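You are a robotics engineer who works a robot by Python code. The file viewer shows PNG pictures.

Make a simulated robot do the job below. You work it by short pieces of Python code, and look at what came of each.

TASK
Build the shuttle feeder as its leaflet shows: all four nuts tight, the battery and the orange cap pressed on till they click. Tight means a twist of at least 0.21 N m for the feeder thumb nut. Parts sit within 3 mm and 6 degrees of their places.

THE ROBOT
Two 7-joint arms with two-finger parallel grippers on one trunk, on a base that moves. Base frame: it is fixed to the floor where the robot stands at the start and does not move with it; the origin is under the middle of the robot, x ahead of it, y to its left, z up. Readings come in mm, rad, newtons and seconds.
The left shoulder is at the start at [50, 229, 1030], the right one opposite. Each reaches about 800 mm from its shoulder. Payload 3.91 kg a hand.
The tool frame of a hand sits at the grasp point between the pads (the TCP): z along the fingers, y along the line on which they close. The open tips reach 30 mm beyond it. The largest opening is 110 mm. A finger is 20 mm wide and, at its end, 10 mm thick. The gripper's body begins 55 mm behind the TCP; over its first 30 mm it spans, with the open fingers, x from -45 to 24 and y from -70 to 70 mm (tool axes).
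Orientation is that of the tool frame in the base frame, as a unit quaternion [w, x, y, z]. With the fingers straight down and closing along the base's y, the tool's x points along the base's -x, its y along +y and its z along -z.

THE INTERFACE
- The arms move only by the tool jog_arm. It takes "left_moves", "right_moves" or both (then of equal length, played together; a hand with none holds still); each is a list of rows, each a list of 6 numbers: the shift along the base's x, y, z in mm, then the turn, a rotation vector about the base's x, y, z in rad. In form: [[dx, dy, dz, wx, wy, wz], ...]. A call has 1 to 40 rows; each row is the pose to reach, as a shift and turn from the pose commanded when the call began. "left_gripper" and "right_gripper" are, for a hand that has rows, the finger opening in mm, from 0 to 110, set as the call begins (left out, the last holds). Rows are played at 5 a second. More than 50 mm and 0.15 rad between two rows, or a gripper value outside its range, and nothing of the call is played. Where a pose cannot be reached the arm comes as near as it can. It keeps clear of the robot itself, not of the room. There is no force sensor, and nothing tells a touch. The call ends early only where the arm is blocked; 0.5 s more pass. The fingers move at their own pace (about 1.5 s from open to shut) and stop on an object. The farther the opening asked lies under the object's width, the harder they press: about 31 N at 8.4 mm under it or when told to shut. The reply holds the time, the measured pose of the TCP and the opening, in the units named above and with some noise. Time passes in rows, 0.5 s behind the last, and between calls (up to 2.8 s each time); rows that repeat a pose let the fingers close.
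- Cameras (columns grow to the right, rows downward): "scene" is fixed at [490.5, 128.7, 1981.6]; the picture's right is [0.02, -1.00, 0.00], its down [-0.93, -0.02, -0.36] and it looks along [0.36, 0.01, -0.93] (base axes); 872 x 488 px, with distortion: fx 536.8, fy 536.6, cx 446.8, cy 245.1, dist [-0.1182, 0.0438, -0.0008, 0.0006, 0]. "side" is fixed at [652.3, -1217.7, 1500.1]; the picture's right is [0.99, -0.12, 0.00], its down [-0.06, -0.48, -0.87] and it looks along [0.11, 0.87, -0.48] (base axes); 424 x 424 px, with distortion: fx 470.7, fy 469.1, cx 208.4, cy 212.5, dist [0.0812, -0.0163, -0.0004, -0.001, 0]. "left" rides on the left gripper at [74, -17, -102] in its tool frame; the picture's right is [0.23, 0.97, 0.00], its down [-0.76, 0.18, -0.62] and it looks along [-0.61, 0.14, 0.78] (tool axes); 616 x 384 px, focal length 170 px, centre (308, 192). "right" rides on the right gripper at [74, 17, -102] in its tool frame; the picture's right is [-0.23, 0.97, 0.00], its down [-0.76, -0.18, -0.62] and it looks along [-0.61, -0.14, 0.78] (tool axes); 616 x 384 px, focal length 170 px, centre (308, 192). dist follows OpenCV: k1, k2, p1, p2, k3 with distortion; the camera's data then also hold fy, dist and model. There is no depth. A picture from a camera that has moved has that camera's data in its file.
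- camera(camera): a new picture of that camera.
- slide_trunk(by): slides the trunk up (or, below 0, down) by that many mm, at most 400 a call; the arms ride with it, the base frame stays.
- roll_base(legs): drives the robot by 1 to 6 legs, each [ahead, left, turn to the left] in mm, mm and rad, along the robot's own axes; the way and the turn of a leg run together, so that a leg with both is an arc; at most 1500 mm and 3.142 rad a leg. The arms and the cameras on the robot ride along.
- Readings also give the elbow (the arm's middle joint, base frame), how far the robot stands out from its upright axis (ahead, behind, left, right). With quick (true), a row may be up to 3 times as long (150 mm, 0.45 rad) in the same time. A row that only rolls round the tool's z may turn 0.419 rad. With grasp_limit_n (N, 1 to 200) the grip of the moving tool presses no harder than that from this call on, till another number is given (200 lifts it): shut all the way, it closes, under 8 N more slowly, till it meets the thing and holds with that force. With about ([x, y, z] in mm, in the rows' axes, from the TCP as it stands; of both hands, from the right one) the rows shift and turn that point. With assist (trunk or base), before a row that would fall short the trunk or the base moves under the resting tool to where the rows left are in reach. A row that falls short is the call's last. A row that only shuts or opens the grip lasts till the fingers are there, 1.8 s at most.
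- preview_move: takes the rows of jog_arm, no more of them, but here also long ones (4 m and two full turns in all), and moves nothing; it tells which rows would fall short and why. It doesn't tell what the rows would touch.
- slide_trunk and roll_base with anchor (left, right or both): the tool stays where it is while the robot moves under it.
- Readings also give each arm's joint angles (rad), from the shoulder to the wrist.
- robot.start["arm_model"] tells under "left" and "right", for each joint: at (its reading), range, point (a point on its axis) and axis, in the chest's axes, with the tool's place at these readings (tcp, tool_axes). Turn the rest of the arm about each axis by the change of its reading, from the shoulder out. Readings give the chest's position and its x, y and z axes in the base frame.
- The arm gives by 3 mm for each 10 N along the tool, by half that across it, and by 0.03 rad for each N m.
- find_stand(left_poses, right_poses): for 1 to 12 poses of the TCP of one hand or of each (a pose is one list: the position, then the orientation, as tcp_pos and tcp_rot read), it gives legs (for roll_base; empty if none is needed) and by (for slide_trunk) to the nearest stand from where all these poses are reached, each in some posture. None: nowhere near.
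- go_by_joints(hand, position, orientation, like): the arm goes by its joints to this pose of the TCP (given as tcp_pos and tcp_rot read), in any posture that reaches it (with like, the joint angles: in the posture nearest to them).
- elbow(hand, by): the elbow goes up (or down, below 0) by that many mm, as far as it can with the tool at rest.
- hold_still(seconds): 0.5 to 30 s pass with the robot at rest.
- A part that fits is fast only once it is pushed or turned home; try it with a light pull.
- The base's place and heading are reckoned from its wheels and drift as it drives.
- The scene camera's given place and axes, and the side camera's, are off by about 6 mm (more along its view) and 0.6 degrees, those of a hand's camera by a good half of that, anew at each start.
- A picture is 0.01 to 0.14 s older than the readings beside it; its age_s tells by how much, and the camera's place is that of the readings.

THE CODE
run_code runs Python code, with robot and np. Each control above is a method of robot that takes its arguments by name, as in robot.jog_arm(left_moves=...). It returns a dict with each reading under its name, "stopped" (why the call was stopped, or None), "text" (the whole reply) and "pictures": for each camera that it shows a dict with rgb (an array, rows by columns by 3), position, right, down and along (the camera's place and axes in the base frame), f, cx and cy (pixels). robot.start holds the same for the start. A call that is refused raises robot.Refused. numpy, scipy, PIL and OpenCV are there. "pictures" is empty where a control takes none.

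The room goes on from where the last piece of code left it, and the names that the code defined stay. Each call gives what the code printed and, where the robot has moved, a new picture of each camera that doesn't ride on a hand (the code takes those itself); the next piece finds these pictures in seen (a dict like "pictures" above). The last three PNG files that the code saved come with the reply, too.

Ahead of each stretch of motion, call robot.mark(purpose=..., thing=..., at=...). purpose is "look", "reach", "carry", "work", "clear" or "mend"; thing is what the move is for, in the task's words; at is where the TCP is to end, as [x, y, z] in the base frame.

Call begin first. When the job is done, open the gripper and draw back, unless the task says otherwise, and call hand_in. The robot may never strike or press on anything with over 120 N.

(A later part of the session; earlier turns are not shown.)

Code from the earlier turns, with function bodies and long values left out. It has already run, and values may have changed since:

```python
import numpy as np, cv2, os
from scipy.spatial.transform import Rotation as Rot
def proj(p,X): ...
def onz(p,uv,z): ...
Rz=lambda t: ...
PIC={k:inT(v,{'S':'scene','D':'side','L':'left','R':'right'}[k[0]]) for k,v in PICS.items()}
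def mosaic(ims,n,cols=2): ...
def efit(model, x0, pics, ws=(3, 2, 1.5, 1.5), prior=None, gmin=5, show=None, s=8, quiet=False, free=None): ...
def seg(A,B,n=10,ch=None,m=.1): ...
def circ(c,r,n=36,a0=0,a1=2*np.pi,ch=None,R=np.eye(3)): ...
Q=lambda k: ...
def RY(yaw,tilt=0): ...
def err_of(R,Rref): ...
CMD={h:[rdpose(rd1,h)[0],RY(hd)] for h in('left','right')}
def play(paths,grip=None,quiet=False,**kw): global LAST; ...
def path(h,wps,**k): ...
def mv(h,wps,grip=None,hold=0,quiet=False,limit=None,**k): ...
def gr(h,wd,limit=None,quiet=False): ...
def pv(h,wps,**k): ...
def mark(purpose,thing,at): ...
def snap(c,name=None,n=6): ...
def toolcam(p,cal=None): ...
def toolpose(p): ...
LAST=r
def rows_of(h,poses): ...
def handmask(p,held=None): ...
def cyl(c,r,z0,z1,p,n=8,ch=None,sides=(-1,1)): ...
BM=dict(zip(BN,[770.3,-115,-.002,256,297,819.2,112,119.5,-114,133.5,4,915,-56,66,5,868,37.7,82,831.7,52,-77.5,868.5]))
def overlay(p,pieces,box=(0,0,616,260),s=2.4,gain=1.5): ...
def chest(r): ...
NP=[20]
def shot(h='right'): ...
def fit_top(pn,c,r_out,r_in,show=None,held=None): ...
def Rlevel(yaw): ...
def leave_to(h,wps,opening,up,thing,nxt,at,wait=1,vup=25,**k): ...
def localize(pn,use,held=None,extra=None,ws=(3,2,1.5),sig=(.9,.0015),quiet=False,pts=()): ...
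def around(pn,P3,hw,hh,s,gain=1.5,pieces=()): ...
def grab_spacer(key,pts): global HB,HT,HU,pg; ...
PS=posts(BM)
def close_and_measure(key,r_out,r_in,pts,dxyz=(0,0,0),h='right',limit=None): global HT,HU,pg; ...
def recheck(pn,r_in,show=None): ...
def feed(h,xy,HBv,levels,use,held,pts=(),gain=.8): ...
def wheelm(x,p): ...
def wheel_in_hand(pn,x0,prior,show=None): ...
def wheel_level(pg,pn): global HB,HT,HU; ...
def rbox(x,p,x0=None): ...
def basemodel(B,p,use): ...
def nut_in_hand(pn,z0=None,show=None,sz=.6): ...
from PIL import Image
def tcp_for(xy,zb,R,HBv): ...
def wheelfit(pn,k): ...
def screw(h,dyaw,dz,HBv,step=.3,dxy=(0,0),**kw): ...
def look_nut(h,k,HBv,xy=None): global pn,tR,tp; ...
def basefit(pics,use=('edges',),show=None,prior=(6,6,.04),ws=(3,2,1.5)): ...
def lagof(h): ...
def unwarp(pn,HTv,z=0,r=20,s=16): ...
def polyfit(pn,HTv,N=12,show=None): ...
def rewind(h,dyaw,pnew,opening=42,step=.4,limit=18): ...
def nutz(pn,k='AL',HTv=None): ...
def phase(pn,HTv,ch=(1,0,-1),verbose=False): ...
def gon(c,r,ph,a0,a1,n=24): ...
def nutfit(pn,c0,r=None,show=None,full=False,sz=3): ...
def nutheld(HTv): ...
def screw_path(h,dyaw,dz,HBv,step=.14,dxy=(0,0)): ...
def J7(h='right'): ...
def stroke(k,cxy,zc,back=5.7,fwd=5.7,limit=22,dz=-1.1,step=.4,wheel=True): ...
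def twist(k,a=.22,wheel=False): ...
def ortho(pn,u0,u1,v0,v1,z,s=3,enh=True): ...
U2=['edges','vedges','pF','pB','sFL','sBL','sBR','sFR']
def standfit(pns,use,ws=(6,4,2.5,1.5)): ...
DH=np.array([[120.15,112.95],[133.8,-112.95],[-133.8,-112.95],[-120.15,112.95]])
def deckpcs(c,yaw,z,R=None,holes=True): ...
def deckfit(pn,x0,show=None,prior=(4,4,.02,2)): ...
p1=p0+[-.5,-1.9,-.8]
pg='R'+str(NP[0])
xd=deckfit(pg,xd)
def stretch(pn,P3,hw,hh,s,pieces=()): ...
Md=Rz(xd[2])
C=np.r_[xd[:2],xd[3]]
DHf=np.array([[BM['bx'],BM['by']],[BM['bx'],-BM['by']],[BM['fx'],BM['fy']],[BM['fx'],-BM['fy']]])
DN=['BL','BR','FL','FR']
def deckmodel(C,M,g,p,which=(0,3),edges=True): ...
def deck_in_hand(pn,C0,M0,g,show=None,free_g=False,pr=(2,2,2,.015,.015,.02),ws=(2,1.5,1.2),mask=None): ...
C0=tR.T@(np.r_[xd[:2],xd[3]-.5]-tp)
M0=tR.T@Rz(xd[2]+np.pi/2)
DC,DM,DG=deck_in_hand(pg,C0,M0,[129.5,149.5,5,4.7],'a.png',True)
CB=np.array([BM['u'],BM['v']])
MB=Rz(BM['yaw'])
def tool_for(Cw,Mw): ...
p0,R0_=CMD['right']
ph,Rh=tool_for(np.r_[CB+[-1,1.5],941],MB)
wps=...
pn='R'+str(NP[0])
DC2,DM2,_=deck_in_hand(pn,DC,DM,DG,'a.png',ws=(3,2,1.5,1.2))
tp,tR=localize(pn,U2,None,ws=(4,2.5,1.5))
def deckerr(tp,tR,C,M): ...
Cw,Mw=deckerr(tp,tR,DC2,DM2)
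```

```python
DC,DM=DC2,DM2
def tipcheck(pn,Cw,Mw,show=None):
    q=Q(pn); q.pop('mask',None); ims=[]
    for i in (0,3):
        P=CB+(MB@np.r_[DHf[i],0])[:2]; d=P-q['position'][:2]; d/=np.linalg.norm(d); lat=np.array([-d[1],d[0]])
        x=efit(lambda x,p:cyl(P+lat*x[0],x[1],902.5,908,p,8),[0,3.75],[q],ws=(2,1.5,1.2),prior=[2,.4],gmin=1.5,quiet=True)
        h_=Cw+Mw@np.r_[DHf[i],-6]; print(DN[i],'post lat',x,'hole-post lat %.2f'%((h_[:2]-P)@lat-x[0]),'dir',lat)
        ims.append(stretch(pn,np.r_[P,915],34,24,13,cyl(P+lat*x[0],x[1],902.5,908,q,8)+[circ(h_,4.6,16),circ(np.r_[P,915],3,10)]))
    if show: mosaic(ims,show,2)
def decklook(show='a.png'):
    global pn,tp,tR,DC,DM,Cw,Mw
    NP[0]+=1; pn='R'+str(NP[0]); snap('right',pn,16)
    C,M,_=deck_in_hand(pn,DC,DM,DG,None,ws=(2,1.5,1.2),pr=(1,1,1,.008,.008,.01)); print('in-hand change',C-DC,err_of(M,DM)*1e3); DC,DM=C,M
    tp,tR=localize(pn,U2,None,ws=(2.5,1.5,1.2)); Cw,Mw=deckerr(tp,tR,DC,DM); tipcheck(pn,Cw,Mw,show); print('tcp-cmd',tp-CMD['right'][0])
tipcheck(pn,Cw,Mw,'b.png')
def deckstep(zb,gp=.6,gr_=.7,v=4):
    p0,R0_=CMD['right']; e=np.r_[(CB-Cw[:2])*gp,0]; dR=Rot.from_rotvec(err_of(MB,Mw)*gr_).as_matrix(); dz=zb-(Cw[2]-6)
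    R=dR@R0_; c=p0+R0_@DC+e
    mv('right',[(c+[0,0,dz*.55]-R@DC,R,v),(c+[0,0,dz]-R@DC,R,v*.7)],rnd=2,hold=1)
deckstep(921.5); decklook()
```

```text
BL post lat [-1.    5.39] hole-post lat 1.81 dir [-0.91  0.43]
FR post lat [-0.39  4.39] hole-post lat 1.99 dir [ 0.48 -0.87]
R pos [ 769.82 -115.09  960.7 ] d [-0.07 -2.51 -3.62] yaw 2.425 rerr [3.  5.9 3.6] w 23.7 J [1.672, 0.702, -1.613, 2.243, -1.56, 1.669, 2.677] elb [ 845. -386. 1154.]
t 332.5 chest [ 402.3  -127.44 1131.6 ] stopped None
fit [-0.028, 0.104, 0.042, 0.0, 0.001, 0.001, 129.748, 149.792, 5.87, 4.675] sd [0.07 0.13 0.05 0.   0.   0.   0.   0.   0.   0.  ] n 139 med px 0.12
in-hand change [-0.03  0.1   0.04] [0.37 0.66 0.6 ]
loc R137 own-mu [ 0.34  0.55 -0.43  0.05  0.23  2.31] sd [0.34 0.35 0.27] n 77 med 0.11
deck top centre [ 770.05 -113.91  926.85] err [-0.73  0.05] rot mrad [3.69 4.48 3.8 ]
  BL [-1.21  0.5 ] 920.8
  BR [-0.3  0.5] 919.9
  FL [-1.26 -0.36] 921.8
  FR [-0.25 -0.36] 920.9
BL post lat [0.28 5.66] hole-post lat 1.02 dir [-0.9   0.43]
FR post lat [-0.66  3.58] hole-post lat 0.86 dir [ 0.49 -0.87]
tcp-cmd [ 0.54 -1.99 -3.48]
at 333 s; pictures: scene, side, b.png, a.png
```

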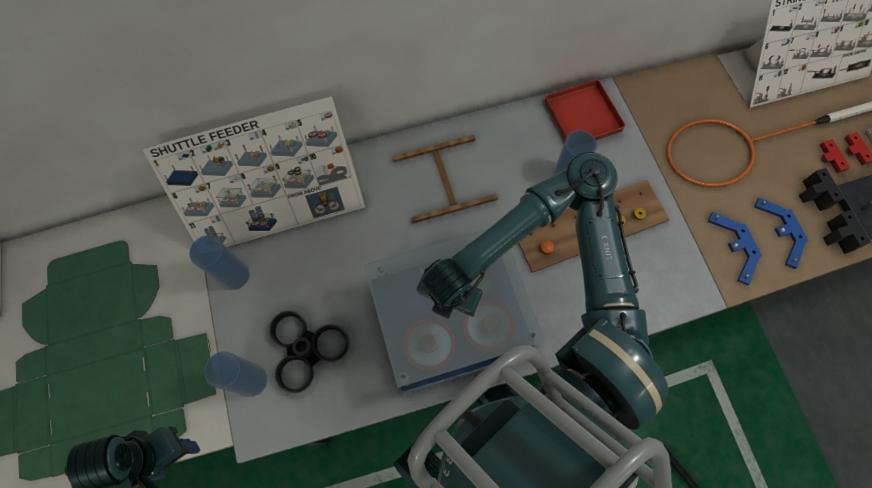

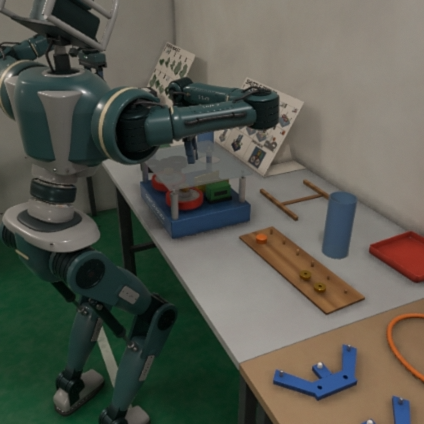

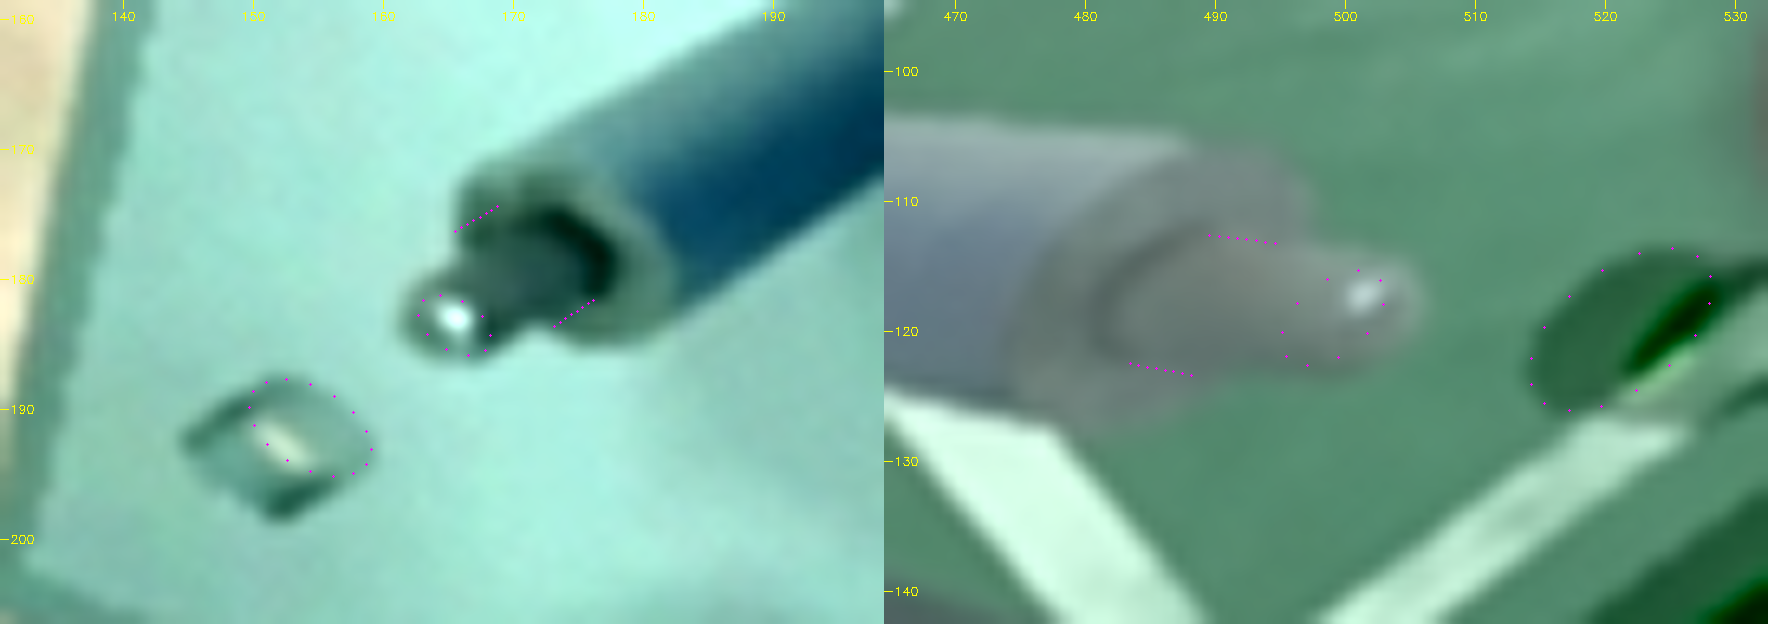

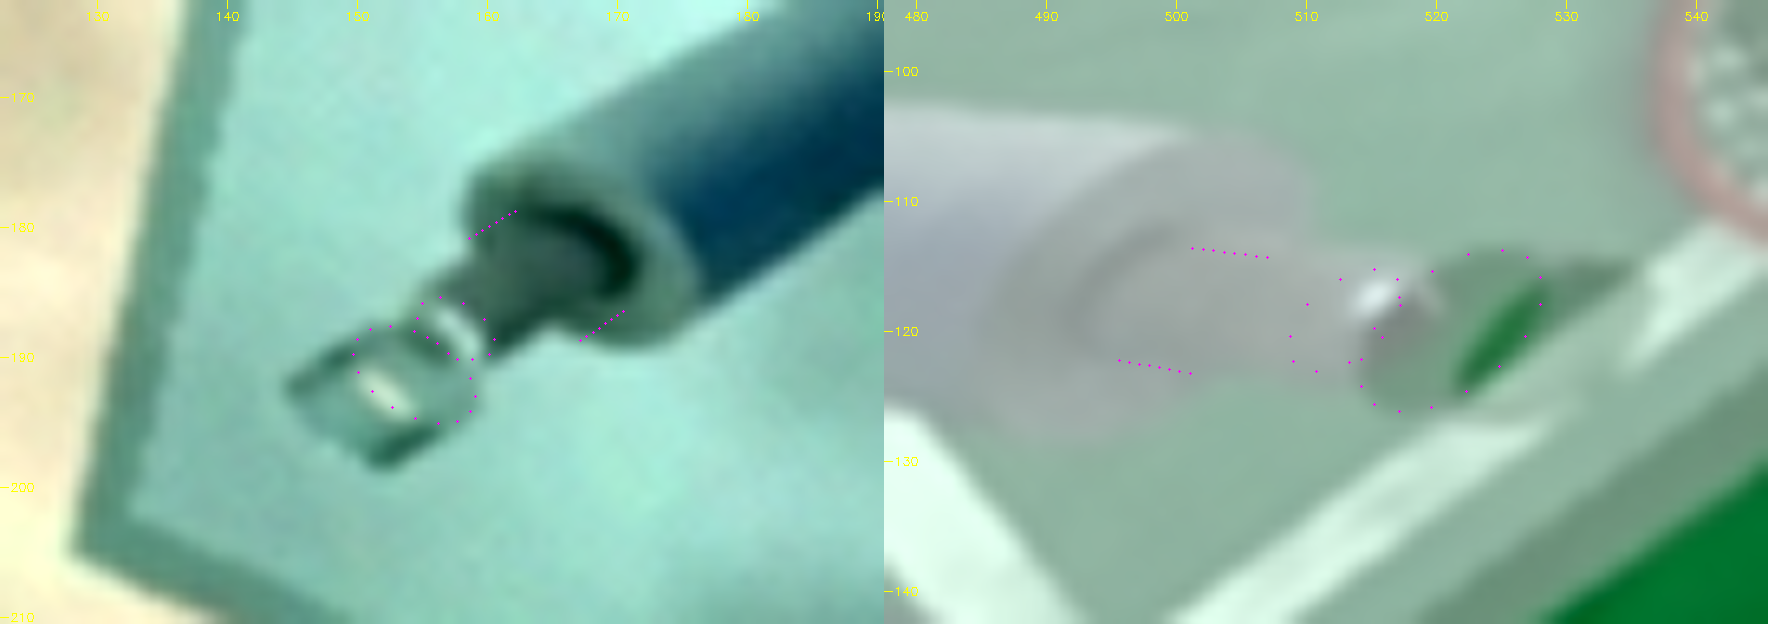

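```python
deckstep(911.5,gp=.55,gr_=.8,v=3.5); decklook()
```

```text
R pos [ 769.74 -113.38  950.  ] d [-0.43 -0.88 -4.98] yaw 2.418 rerr [-2.9  5.1 -0. ] w 23.7 J [1.653, 0.691, -1.634, 2.239, -1.593, 1.665, 2.688] elb [ 846. -380. 1154.]
t 333.8 chest [ 402.24 -127.32 1131.6 ] stopped None
fit [0.086, -0.026, 0.05, -0.0, -0.001, -0.0, 129.748, 149.792, 5.87, 4.675] sd [0.07 0.13 0.05 0.   0.   0.   0.   0.   0.   0.  ] n 142 med px 0.12
in-hand change [ 0.09 -0.03  0.05] [-0.29 -1.06 -0.27]
loc R138 own-mu [ 1.12 -0.69  0.22 -0.37  0.09  3.16] sd [0.34 0.36 0.24] n 77 med 0.15
deck top centre [ 770.72 -114.04  916.41] err [-0.05 -0.08] rot mrad [-6.28 -1.1   0.86]
  BL [-0.15 -0.03] 909.8
  BR [ 0.06 -0.02] 911.3
  FL [-0.16 -0.22] 909.4
  FR [ 0.07 -0.22] 911.1
BL post lat [0.15 4.01] hole-post lat -0.02 dir [-0.9   0.43]
FR post lat [-0.66  3.45] hole-post lat 0.88 dir [ 0.49 -0.87]
tcp-cmd [ 0.62 -1.8  -4.52]
at 334 s; pictures: scene, side, a.png
```

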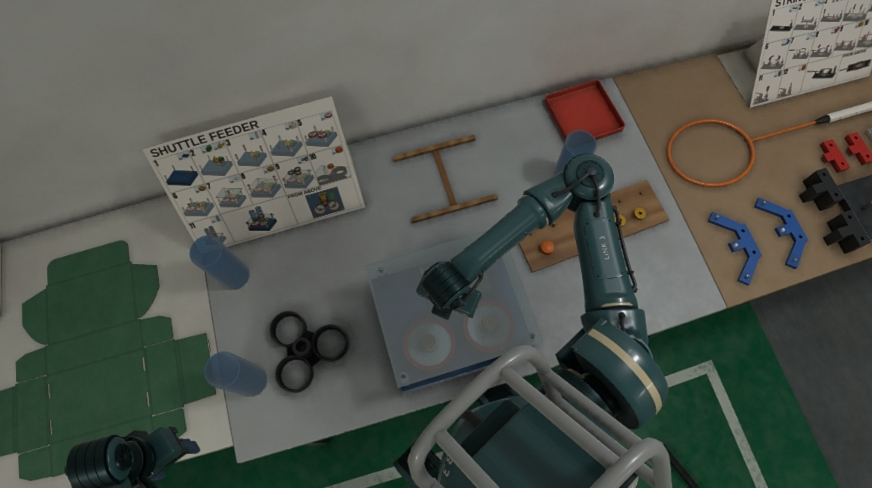

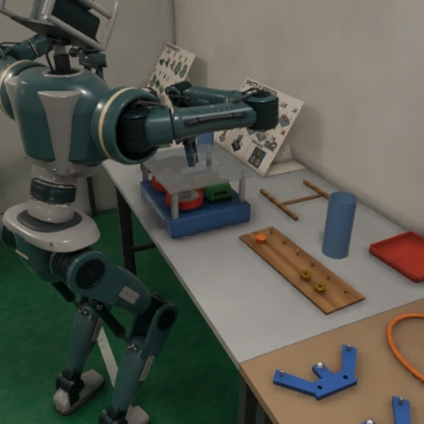

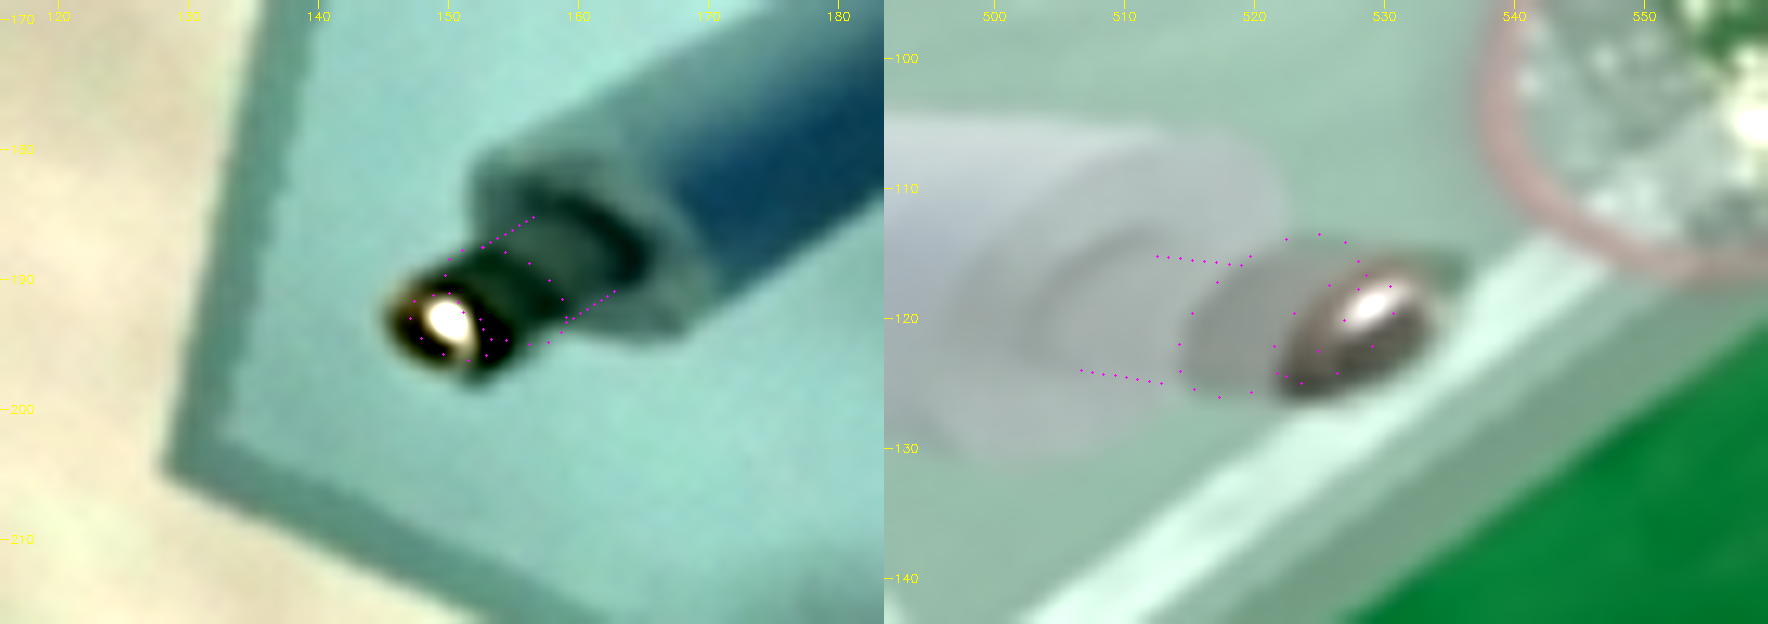

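```python
deckstep(897.5,gp=0,gr_=.3,v=5); decklook()
snap('side','dD',16); Image.fromarray(around('dD',np.r_[CB,890],62,45,9,1.6,[circ(np.r_[PS[k],901],10,10) for k in DN])).save('b.png')
```

```text
R pos [ 770.69 -113.69  941.5 ] d [ 0.51 -1.12 -0.56] yaw 2.421 rerr [4.3 9.  3. ] w 23.7 J [1.632, 0.698, -1.646, 2.239, -1.62, 1.646, 2.684] elb [ 844. -382. 1146.]
t 335.1 chest [ 402.05 -127.26 1131.7 ] stopped None
fit [0.012, 0.012, -0.082, -0.0, -0.002, 0.0, 129.748, 149.792, 5.87, 4.675] sd [0.07 0.13 0.05 0.   0.   0.   0.   0.   0.   0.  ] n 132 med px 0.1
in-hand change [ 0.01  0.01 -0.08] [-0.18 -1.79  0.14]
loc R139 own-mu [ 0.33 -0.8   0.13 -0.36  0.62  1.5 ] sd [0.33 0.34 0.23] n 79 med 0.12
deck top centre [ 770.61 -113.79  907.52] err [-0.16  0.17] rot mrad [ 3.64  5.13 -0.25]
  BL [-0.16  0.16] 901.4
  BR [-0.23  0.16] 900.5
  FL [-0.16  0.21] 902.6
  FR [-0.23  0.21] 901.6
BL post lat [0.36 4.23] hole-post lat -0.15 dir [-0.9   0.43]
FR post lat [-0.14  3.9 ] hole-post lat -0.16 dir [ 0.49 -0.87]
tcp-cmd [ 0.67 -1.77 -0.59]
at 335 s; pictures: scene, side, a.png, b.png
```

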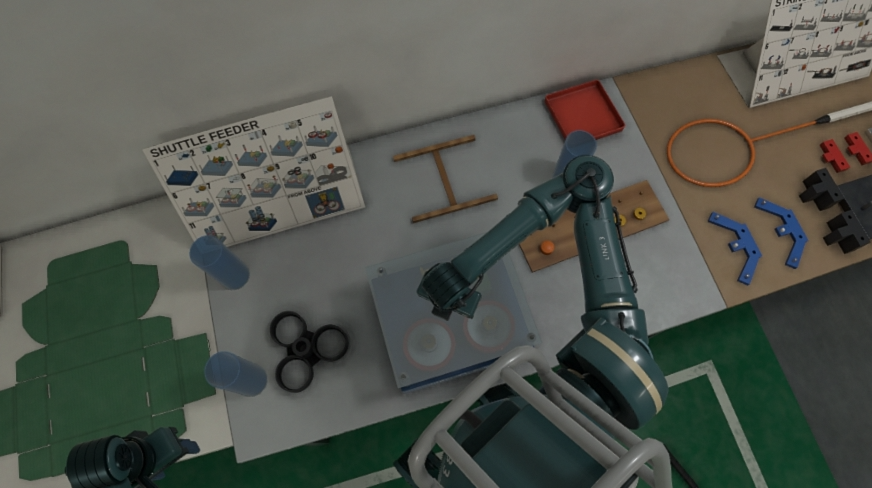

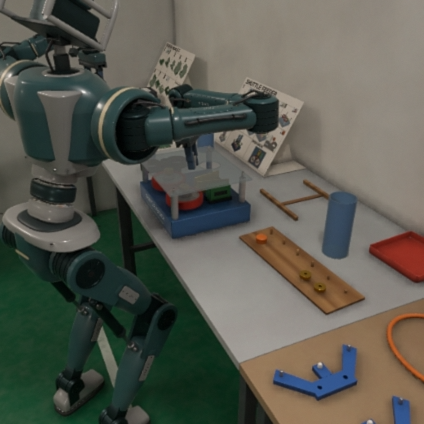

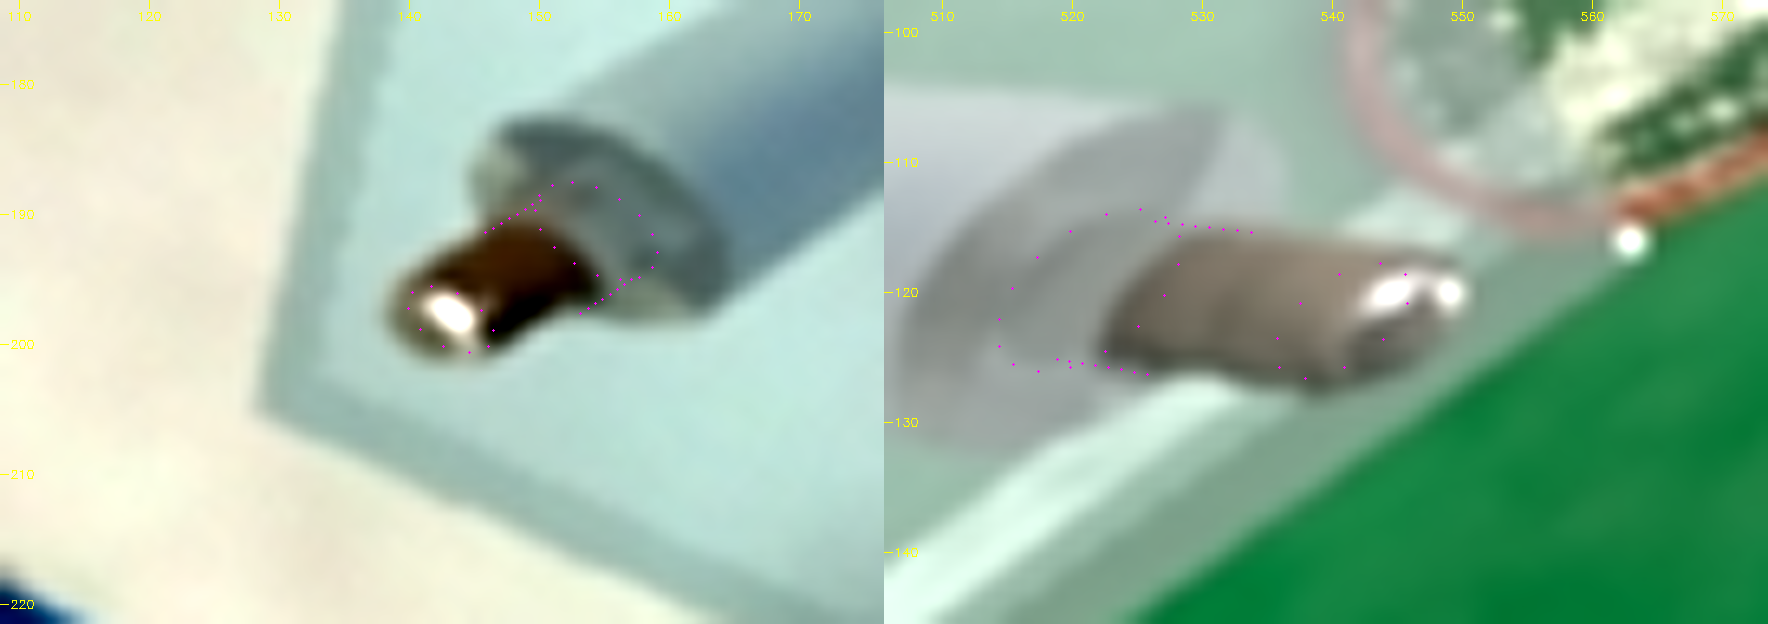

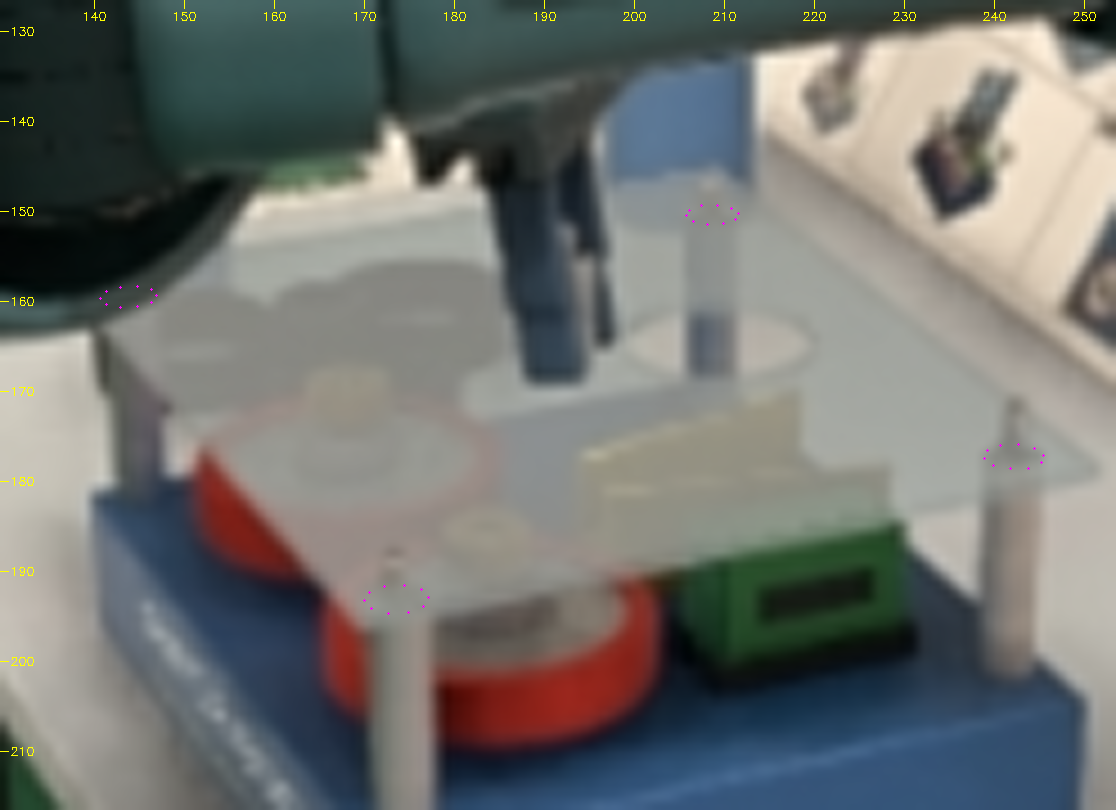

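```python
q=Q('R114'); q.pop('mask',None)
for uv in [(294,213),(335,190),(390,161),(460,121)]: print(onz(q,uv,779))
print(onz(q,(246,199.5),779.6),onz(q,(217.5,220.5),779.6),onz(q,(421,85),780))
n3=np.array([880.8,-582.1,779.6]); Rn=RY(-.96)
p0,R0_=CMD['right']
up=-R0_[:,2]*62
wps3=[(np.r_[800,-250,1020],RY(-3.05,-.08)),(np.r_[n3[:2]+[-6,40],935],RY(-1.35)),(np.r_[n3[:2],875],Rn),(np.r_[n3[:2],834],Rn,25)]
pv('right',[(p0+[0,0,62],None)]+wps3,w=.145)
Z=np.array([0,0,32.4])
seq=[(p0+[0,0,62],R0_)]+[w_[:2] for w_ in wps3]+[(np.r_[870,-560,990],RY(-.5)),(np.r_[760,-250,1010],RY(.7)),(np.r_[PS['FL'],985],RY(1.7)),(np.r_[PS['FL'],943],RY(1.7))]
print(robot.preview_move(right_moves=rows_of('right',seq))['text'])
seq2=[(p0+[0,0,62],R0_),(np.r_[PS['FL'],985],RY(-3.9)),(np.r_[PS['FL'],943],RY(-3.9))]+[(np.r_[PS['FL'],943],RY(y)) for y in np.linspace(-3.9,1.7,9)[1:]]
print(robot.preview_move(right_moves=rows_of('right',seq2))['text'])
```

```text
[ 927.79 -546.71  779.  ]
[ 922.87 -485.8   779.  ]
[ 919.79 -422.61  779.  ]
[ 913.83 -360.9   779.  ]
[ 877.85 -580.51  779.6 ] [ 883.83 -639.    779.6 ] [ 867.01 -384.52  780.  ]
every row is in reach
right hand would fall short: row 6, 7, 8, 9 (row 6: joint 2, 7 at its end (1 is at the shoulder); short by 5.0 mm and 0.157 rad; another posture of the arm reaches the last pose; with assist the robot looks for a place from which the rows are in reach)
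right hand would fall short: row 8, 9, 10, 11 (row 8: the arm would meet the robot's body; short by 0.0 mm and 2.094 rad; another posture of the arm reaches the last pose; with assist the robot looks for a place from which the rows are in reach)
at 335 s; pictures: scene, side
```

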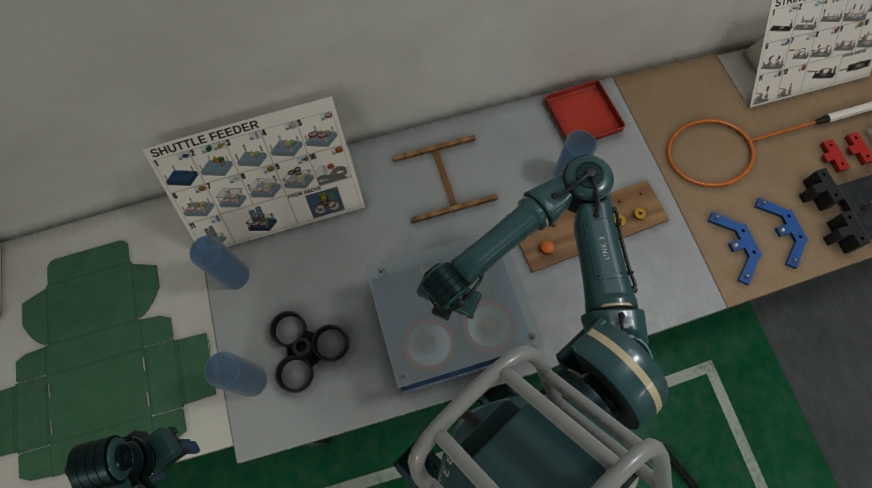

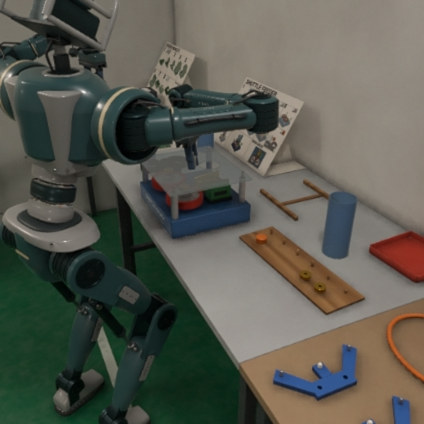

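```python
def emu(st,poses,h='right',dz=0):
    c,Cm=chest(LAST); h0=np.arctan2(Cm[1,0],Cm[0,0]); M=Rz(h0-st[2])
    return [(M@(np.array(p,float)-np.r_[st[:2],0])+np.r_[c[:2],-dz],M@R) for p,R in poses]
def rolltest(st,xy,dz=0,z=941):
    c,Cm=chest(LAST); h0=np.arctan2(Cm[1,0],Cm[0,0])
    ys=np.linspace(-2.6,1.0,10)
    seq=[(p0+[0,0,62],R0_)]+emu(st,[(np.r_[xy,985],RY(-2.6))]+[(np.r_[xy,z],RY(y)) for y in ys],dz=dz)
    t=robot.preview_move(right_moves=rows_of('right',seq))['text']; print(st,dz,t[:130])
for st in [(401,-128,.42),(380,-137,.42),(360,-146,.42),(404,-176,.07),(390,-176,.07),(375,-176,.07),(360,-176,.07),(404,-230,.05),(420,-260,.05)]: rolltest(st,PS['FL'])
for dz in (50,100,145): rolltest((401,-128,.42),PS['FL'],dz)
```

```text
(401, -128, 0.42) 0 right hand would fall short: row 8, 9, 10, 11, 12 (row 8: the arm would meet the robot's body; short by 1.0 mm and 2.321 rad; anot
(380, -137, 0.42) 0 right hand would fall short: row 8, 9, 10, 11, 12 (row 8: the arm would meet the robot's body; short by 0.0 mm and 2.269 rad; anot
(360, -146, 0.42) 0 right hand would fall short: row 8, 9, 10, 11, 12 (row 8: the arm would meet the robot's body; short by 0.0 mm and 2.234 rad; anot
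(404, -176, 0.07) 0 right hand would fall short: row 7, 8, 9, 10, 11, 12 (row 7: joint 2, 7 at its end (1 is at the shoulder); short by 2.0 mm and 3.0
(390, -176, 0.07) 0 right hand would fall short: row 7, 8, 9, 10, 11, 12 (row 7: joint 2, 7 at its end (1 is at the shoulder); short by 2.0 mm and 2.9
(375, -176, 0.07) 0 right hand would fall short: row 7, 8, 9, 10, 11, 12 (row 7: joint 2, 7 at its end (1 is at the shoulder); short by 1.0 mm and 2.9
(360, -176, 0.07) 0 right hand would fall short: row 7, 8, 9, 10, 11, 12 (row 7: joint 2, 7 at its end (1 is at the shoulder); short by 1.0 mm and 2.8
(404, -230, 0.05) 0 right hand would fall short: row 2, 3, 4, 5, 6, 7, 8, 9, 10, 11, 12 (row 2: joint 2 at its end (1 is at the shoulder); short by 30
(420, -260, 0.05) 0 right hand would fall short: row 2, 3, 4, 5, 6, 7, 8, 9, 10, 11, 12 (row 2: joint 2 at its end (1 is at the shoulder); short by 64
(401, -128, 0.42) 50 right hand would fall short: row 8, 9, 10, 11, 12 (row 8: the arm would meet the robot's body; short by 0.0 mm and 2.723 rad; anot
(401, -128, 0.42) 100 right hand would fall short: row 8, 9, 10, 11, 12 (row 8: joint 6, 7 at its end (1 is at the shoulder); short by 2.0 mm and 2.793 
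(401, -128, 0.42) 145 right hand would fall short: row 8, 9, 10, 11, 12 (row 8: joint 6, 7 at its end (1 is at the shoulder); short by 1.0 mm and 2.618
at 335 s; pictures: scene, side
```

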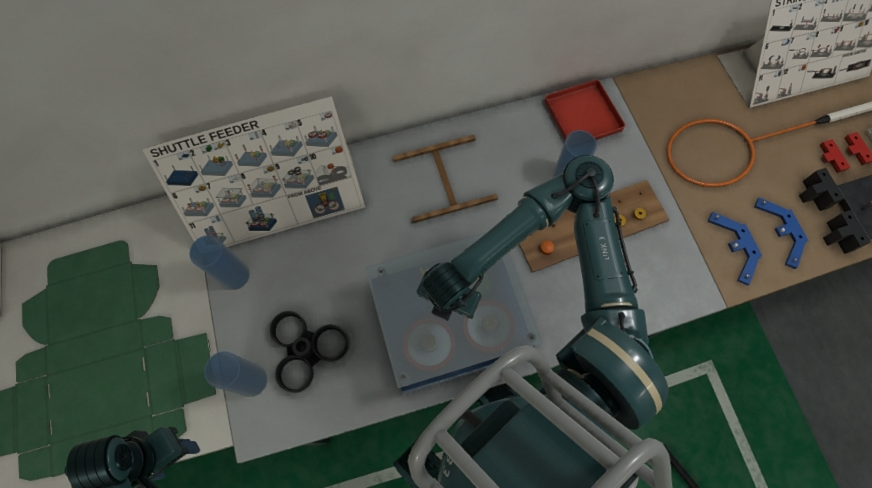

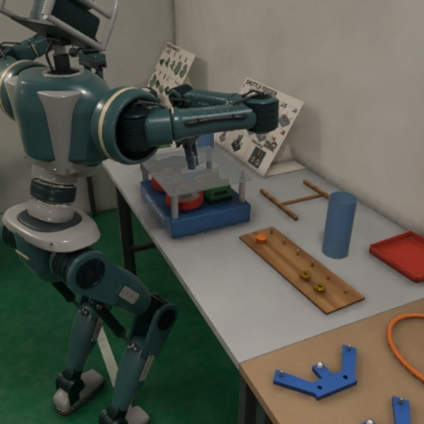

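```python
def rows_unw(h,seq):
    rows=np.array(rows_of(h,seq)); prev=np.zeros(3)
    for r in rows:
        w=r[3:].copy(); th=np.linalg.norm(w)
        if th>1e-6:
            alt=w*(th-2*np.pi)/th
            if np.linalg.norm(alt-prev)<np.linalg.norm(w-prev): w=alt
        r[3:]=w; prev=w
    return rows.tolist()
def rolltest(st,xy,dz=0,z=941):
    ys=np.linspace(-2.6,1.4,11)
    seq=[(p0+[0,0,62],R0_)]+emu(st,[(np.r_[xy,985],RY(-2.6))]+[(np.r_[xy,z],RY(y)) for y in ys],dz=dz)
    t=robot.preview_move(right_moves=rows_unw('right',seq))['text']; print(st,dz,t[:150])
for st in [(401,-128,.42),(380,-137,.42),(360,-146,.42),(404,-176,.07),(375,-176,.07)]: rolltest(st,PS['FL'])
for dz in (50,100,145): rolltest((401,-128,.42),PS['FL'],dz)
seq=[(p0+[0,0,62],R0_)]+[w_[:2] for w_ in wps3]+[(np.r_[870,-560,990],RY(-.7)),(np.r_[760,-250,1010],RY(.4)),(np.r_[PS['FL'],985],RY(1.6)),(np.r_[PS['FL'],943],RY(1.7))]
print(robot.preview_move(right_moves=rows_unw('right',seq))['text'])
```

```text
(401, -128, 0.42) 0 every row is in reach
(380, -137, 0.42) 0 every row is in reach
(360, -146, 0.42) 0 every row is in reach
(404, -176, 0.07) 0 every row is in reach
(375, -176, 0.07) 0 every row is in reach
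(401, -128, 0.42) 50 every row is in reach
(401, -128, 0.42) 100 every row is in reach
(401, -128, 0.42) 145 every row is in reach
every row is in reach
at 335 s; pictures: scene, side
```

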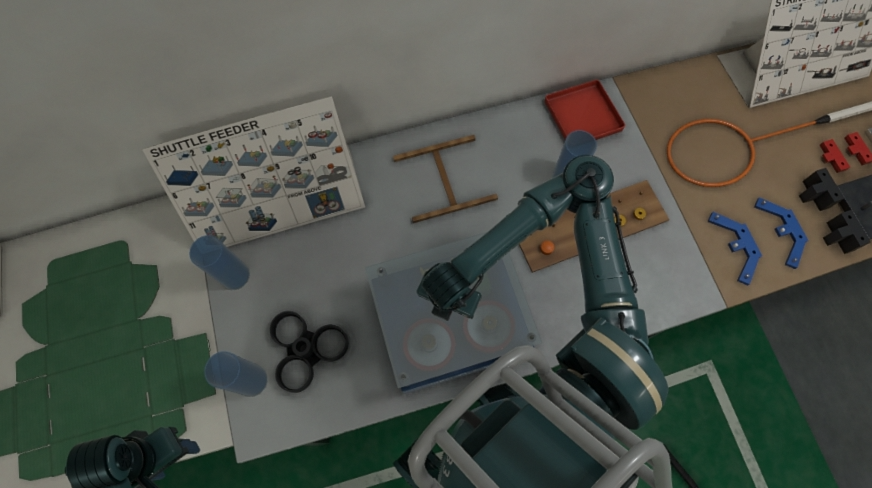

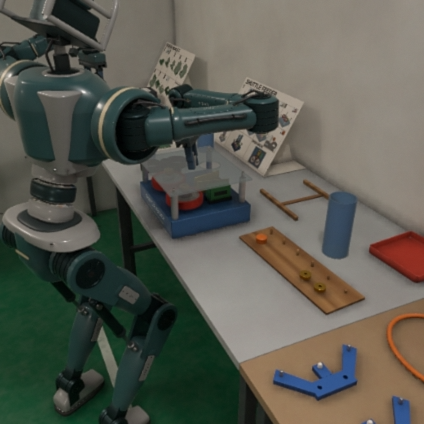

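```python
leave_to('right',wps3,46,62,'deck','thumb nut',np.r_[n3[:2],801],rnd=40,w=.145,wait=2)
pn=shot('right'); x,o=fit_top(pn,n3,14.8,3.9,show='a.png')
snap('scene','sD',24)
Image.fromarray(ortho('sD',610,930,-290,60,907.5,3,True)).save('b.png')
```

```text
R pos [ 879.86 -583.2   831.3 ] d [-0.94 -1.1  -2.7 ] yaw -0.956 rerr [-2.8 -0.4  4.2] w 45.5 J [1.527, 1.855, -1.909, 1.635, -1.587, 1.192, -1.979] elb [ 602. -622. 1135.]
t 341.3 chest [ 400.89 -128.25 1134.9 ] stopped None
fit [879.285, -584.126, 14.685, 4.003] sd [0.08 0.12 0.11 0.09] n 52 med px 0.18
in tool [ 0.51 -0.51 51.5 ] tcp [ 880.07 -584.    831.1 ]
at 341 s; pictures: scene, side, a.png, b.png
```

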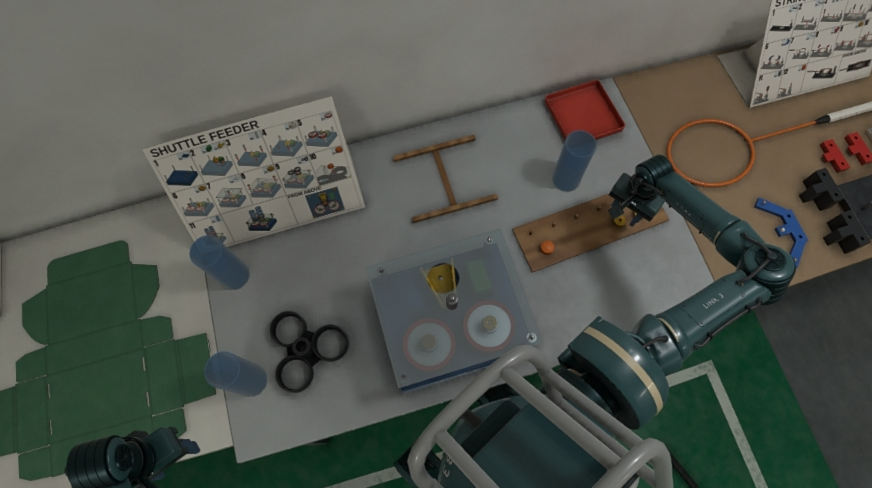

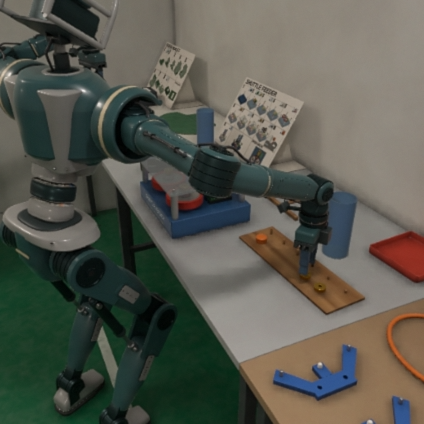

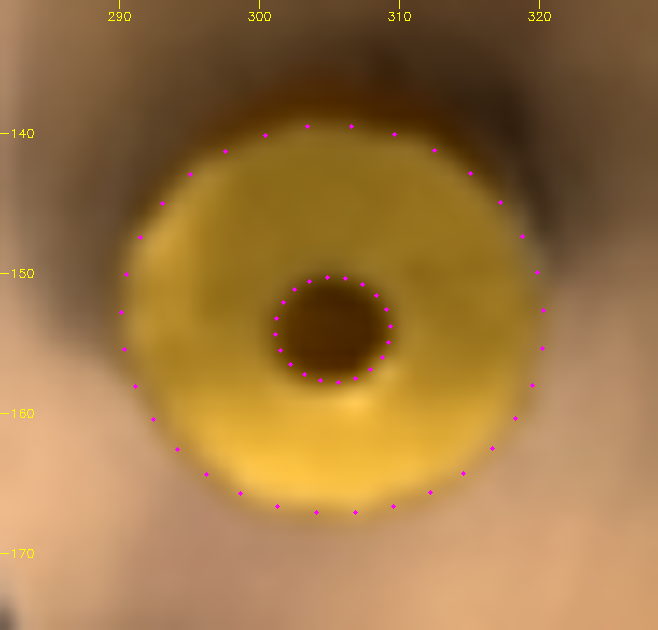

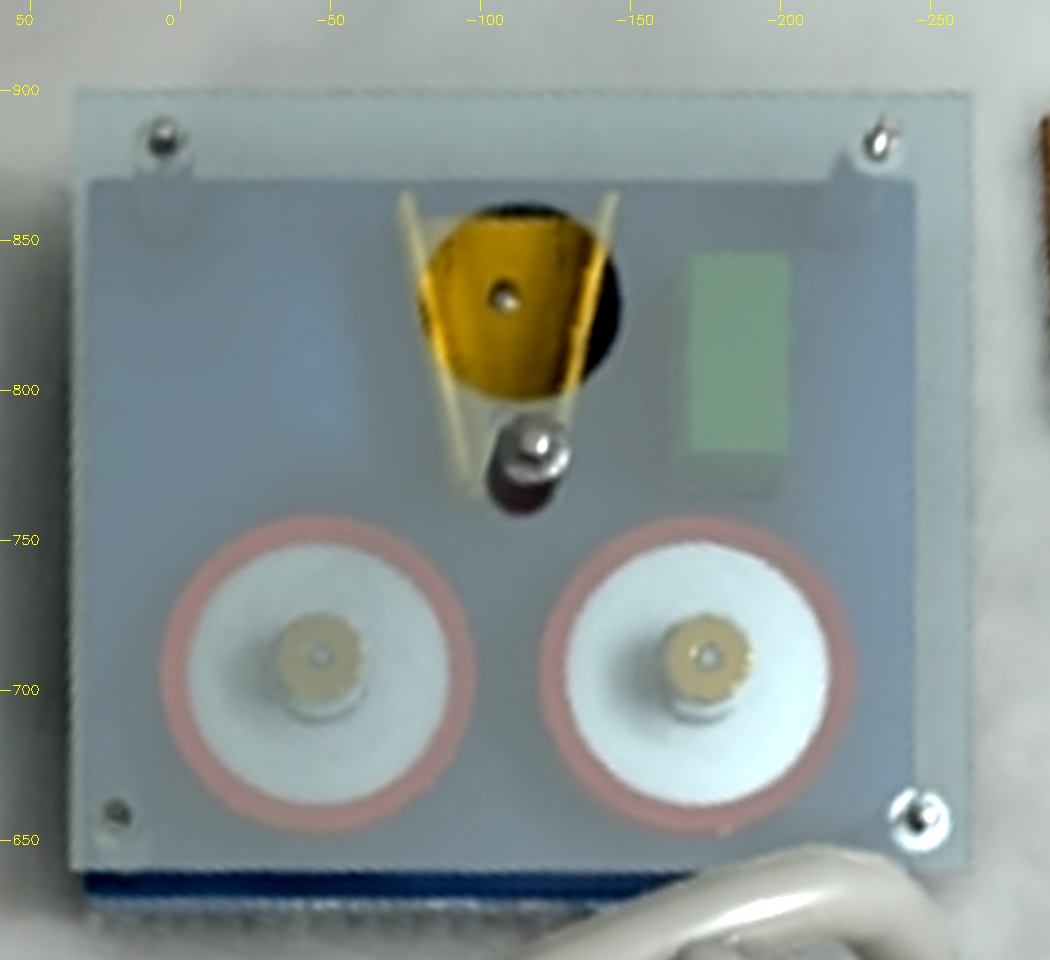

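```python
p0=CMD['right'][0]
mv('right',[(p0+[-1.8,-.1,-19],None,14),(p0+[-1.8,-.1,-30.],None,8)],rnd=3)
pn=shot('right'); x,o=fit_top(pn,np.r_[x[:2],779.6],14.8,3.9)
gr('right',0,22)
pg=shot('right'); HT=nut_in_hand(pg,None,sz=.3); xb=nutfit(pg,HT,15.32,show='a.png',sz=.6); print(HT,xb)
```

```text
R pos [ 878.27 -581.95  799.  ] d [-0.73  0.25 -5.  ] yaw -0.956 rerr [-5.6 -0.8  4.2] w 45.5 J [1.491, 1.813, -1.986, 1.604, -1.571, 1.079, -1.974] elb [ 614. -618. 1131.]
t 342.4 chest [ 400.92 -128.15 1134.9 ] stopped None
fit [879.419, -583.546, 14.677, 3.936] sd [0.07 0.07 0.07 0.07] n 52 med px 0.13
in tool [-0.73  0.55 19.84] tcp [ 878.57 -583.16  799.44]
R pos [ 878.17 -581.92  799.  ] d [-0.83  0.28 -5.  ] yaw -0.956 rerr [-5.6 -0.8  4.2] w 27.4 J [1.491, 1.813, -1.984, 1.604, -1.571, 1.08, -1.974] elb [ 614. -618. 1131.]
t 343.6 chest [ 400.92 -128.15 1134.9 ] stopped None
fit [-1.422, -0.201, 19.673, 3.926] sd [0.21 0.1  0.3  0.07] n 38 med px 0.12
fit [-2.282, -0.472, 21.168, 15.32, 0.15, 3.982] sd [0.24 0.1  0.4  0.   0.02 0.08] n 64 med px 0.08
[-1.42 -0.2  19.67] [-2.28 -0.47 21.17 15.32  0.15  3.98]
at 344 s; pictures: scene, side, a.png
```

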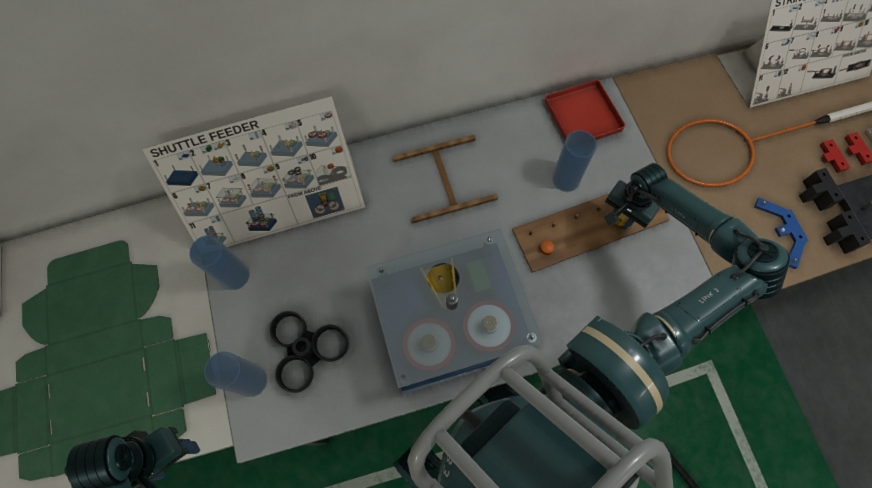

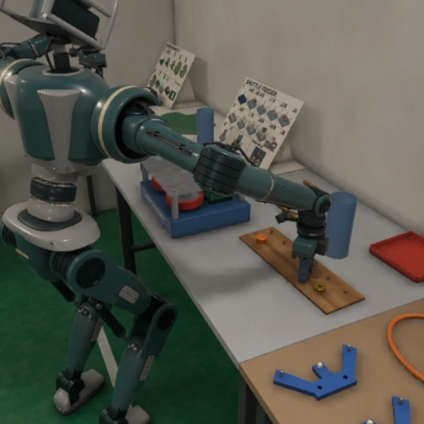

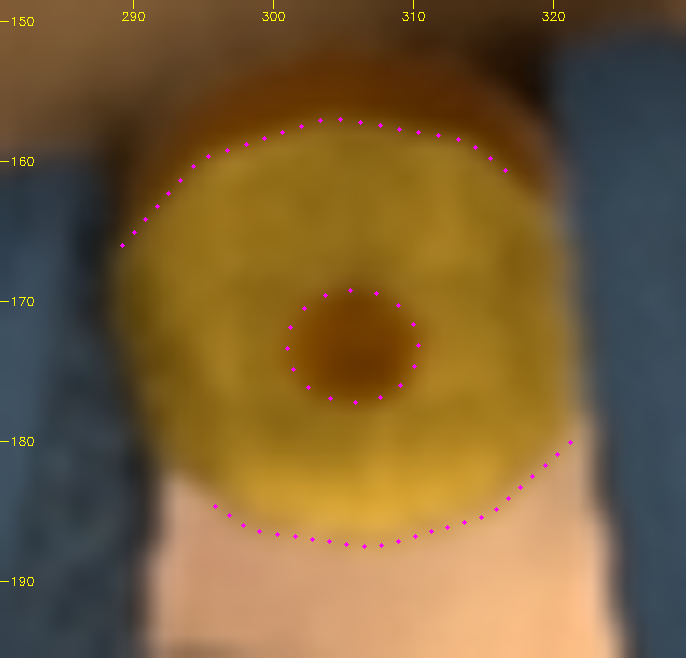

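```python
HT=np.array([-1.7,-.3,20.1]); HB=HT+[0,0,10.5]; held=nutheld(HT)
R1=RY(1.72); p0=CMD['right'][0]; off=np.array([-.5,1.5])
mark('carry','thumb nut',tcp_for(PS['FL'],912,R1,HB))
wps=[(p0+[0,0,25],None,18),(p0+[-12,25,165],RY(-.6)),(np.r_[775,-260,1012],RY(.45)),(np.r_[PS['FL']+[12,-25],1005],RY(1.5)),(tcp_for(PS['FL']+off,958,R1,HB),R1),(tcp_for(PS['FL']+off,938,R1,HB),R1,16)]
ps=path('right',wps,rnd=25,w=.145); print(len(ps),robot.preview_move(right_moves=rows_unw('right',ps))['text'])
mv('right',wps,rnd=25,w=.145)
def deckedges(q,n=40):
    o=[]
    for z in (907.5,901.6):
        cs=[np.r_[CB+[-.1,.15],z]+MB@[x_,y_,0] for x_,y_ in [(129.75,149.8),(129.75,-149.8),(-129.75,-149.8),(-129.75,149.8)]]
        for i in range(4): o.append(seg(cs[i],cs[(i+1)%4],n))
    return o
U3=['edges','vedges','sFL','sBL','sBR','sFR']
pn=shot('right'); print(recheck(pn,4.0))
tp,tR=localize(pn,U3,held,ws=(4,2.5,1.5)); print(tp,tp+tR@HB,PS['FL'])
tp,tR=localize(pn,U3,held,extra=deckedges,ws=(3,2,1.5)); print(tp,tp+tR@HB,PS['FL'])
Image.fromarray(overlay(Q(pn),basemodel(BM,Q(pn),U3)+deckedges(None))).save('b.png')
Image.fromarray(stretch(pn,np.r_[PS['FL'],915],45,40,10,[circ(np.r_[PS['FL'],918],3,12),circ(np.r_[PS['FL'],907.5],4.6,12),circ(np.r_[PS['FL'],901.5],10,24)])).save('a.png')
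```

```text
24 every row is in reach
R pos [657.02  19.99 966.  ] d [-0.71  0.06 -2.6 ] yaw 1.720 rerr [-0.2 -2.8  0.4] w 27.4 J [1.597, 0.178, -1.527, 2.037, -1.527, 1.604, -2.576] elb [ 837. -220. 1145.]
t 349.4 chest [ 402.08 -127.79 1135.4 ] stopped None
in-hand change [0.25 0.15] 3.7577932050801657
[-1.45 -0.15 20.1 ]
loc R143 own-mu [-0.71 -0.47 -0.6   0.07  0.66  0.07] sd [0.39 0.43 0.53] n 41 med 0.16
[657.19  19.08 965.71] [657.29  20.82 935.11] [658.28  20.15]
loc R143 own-mu [ 0.62 -1.21  0.08  0.57  3.41  3.76] sd [0.42 0.48 0.54] n 124 med 0.2
[657.96  18.41 966.41] [657.96  20.18 935.81] [658.28  20.15]
at 349 s; pictures: scene, side, b.png, a.png
```

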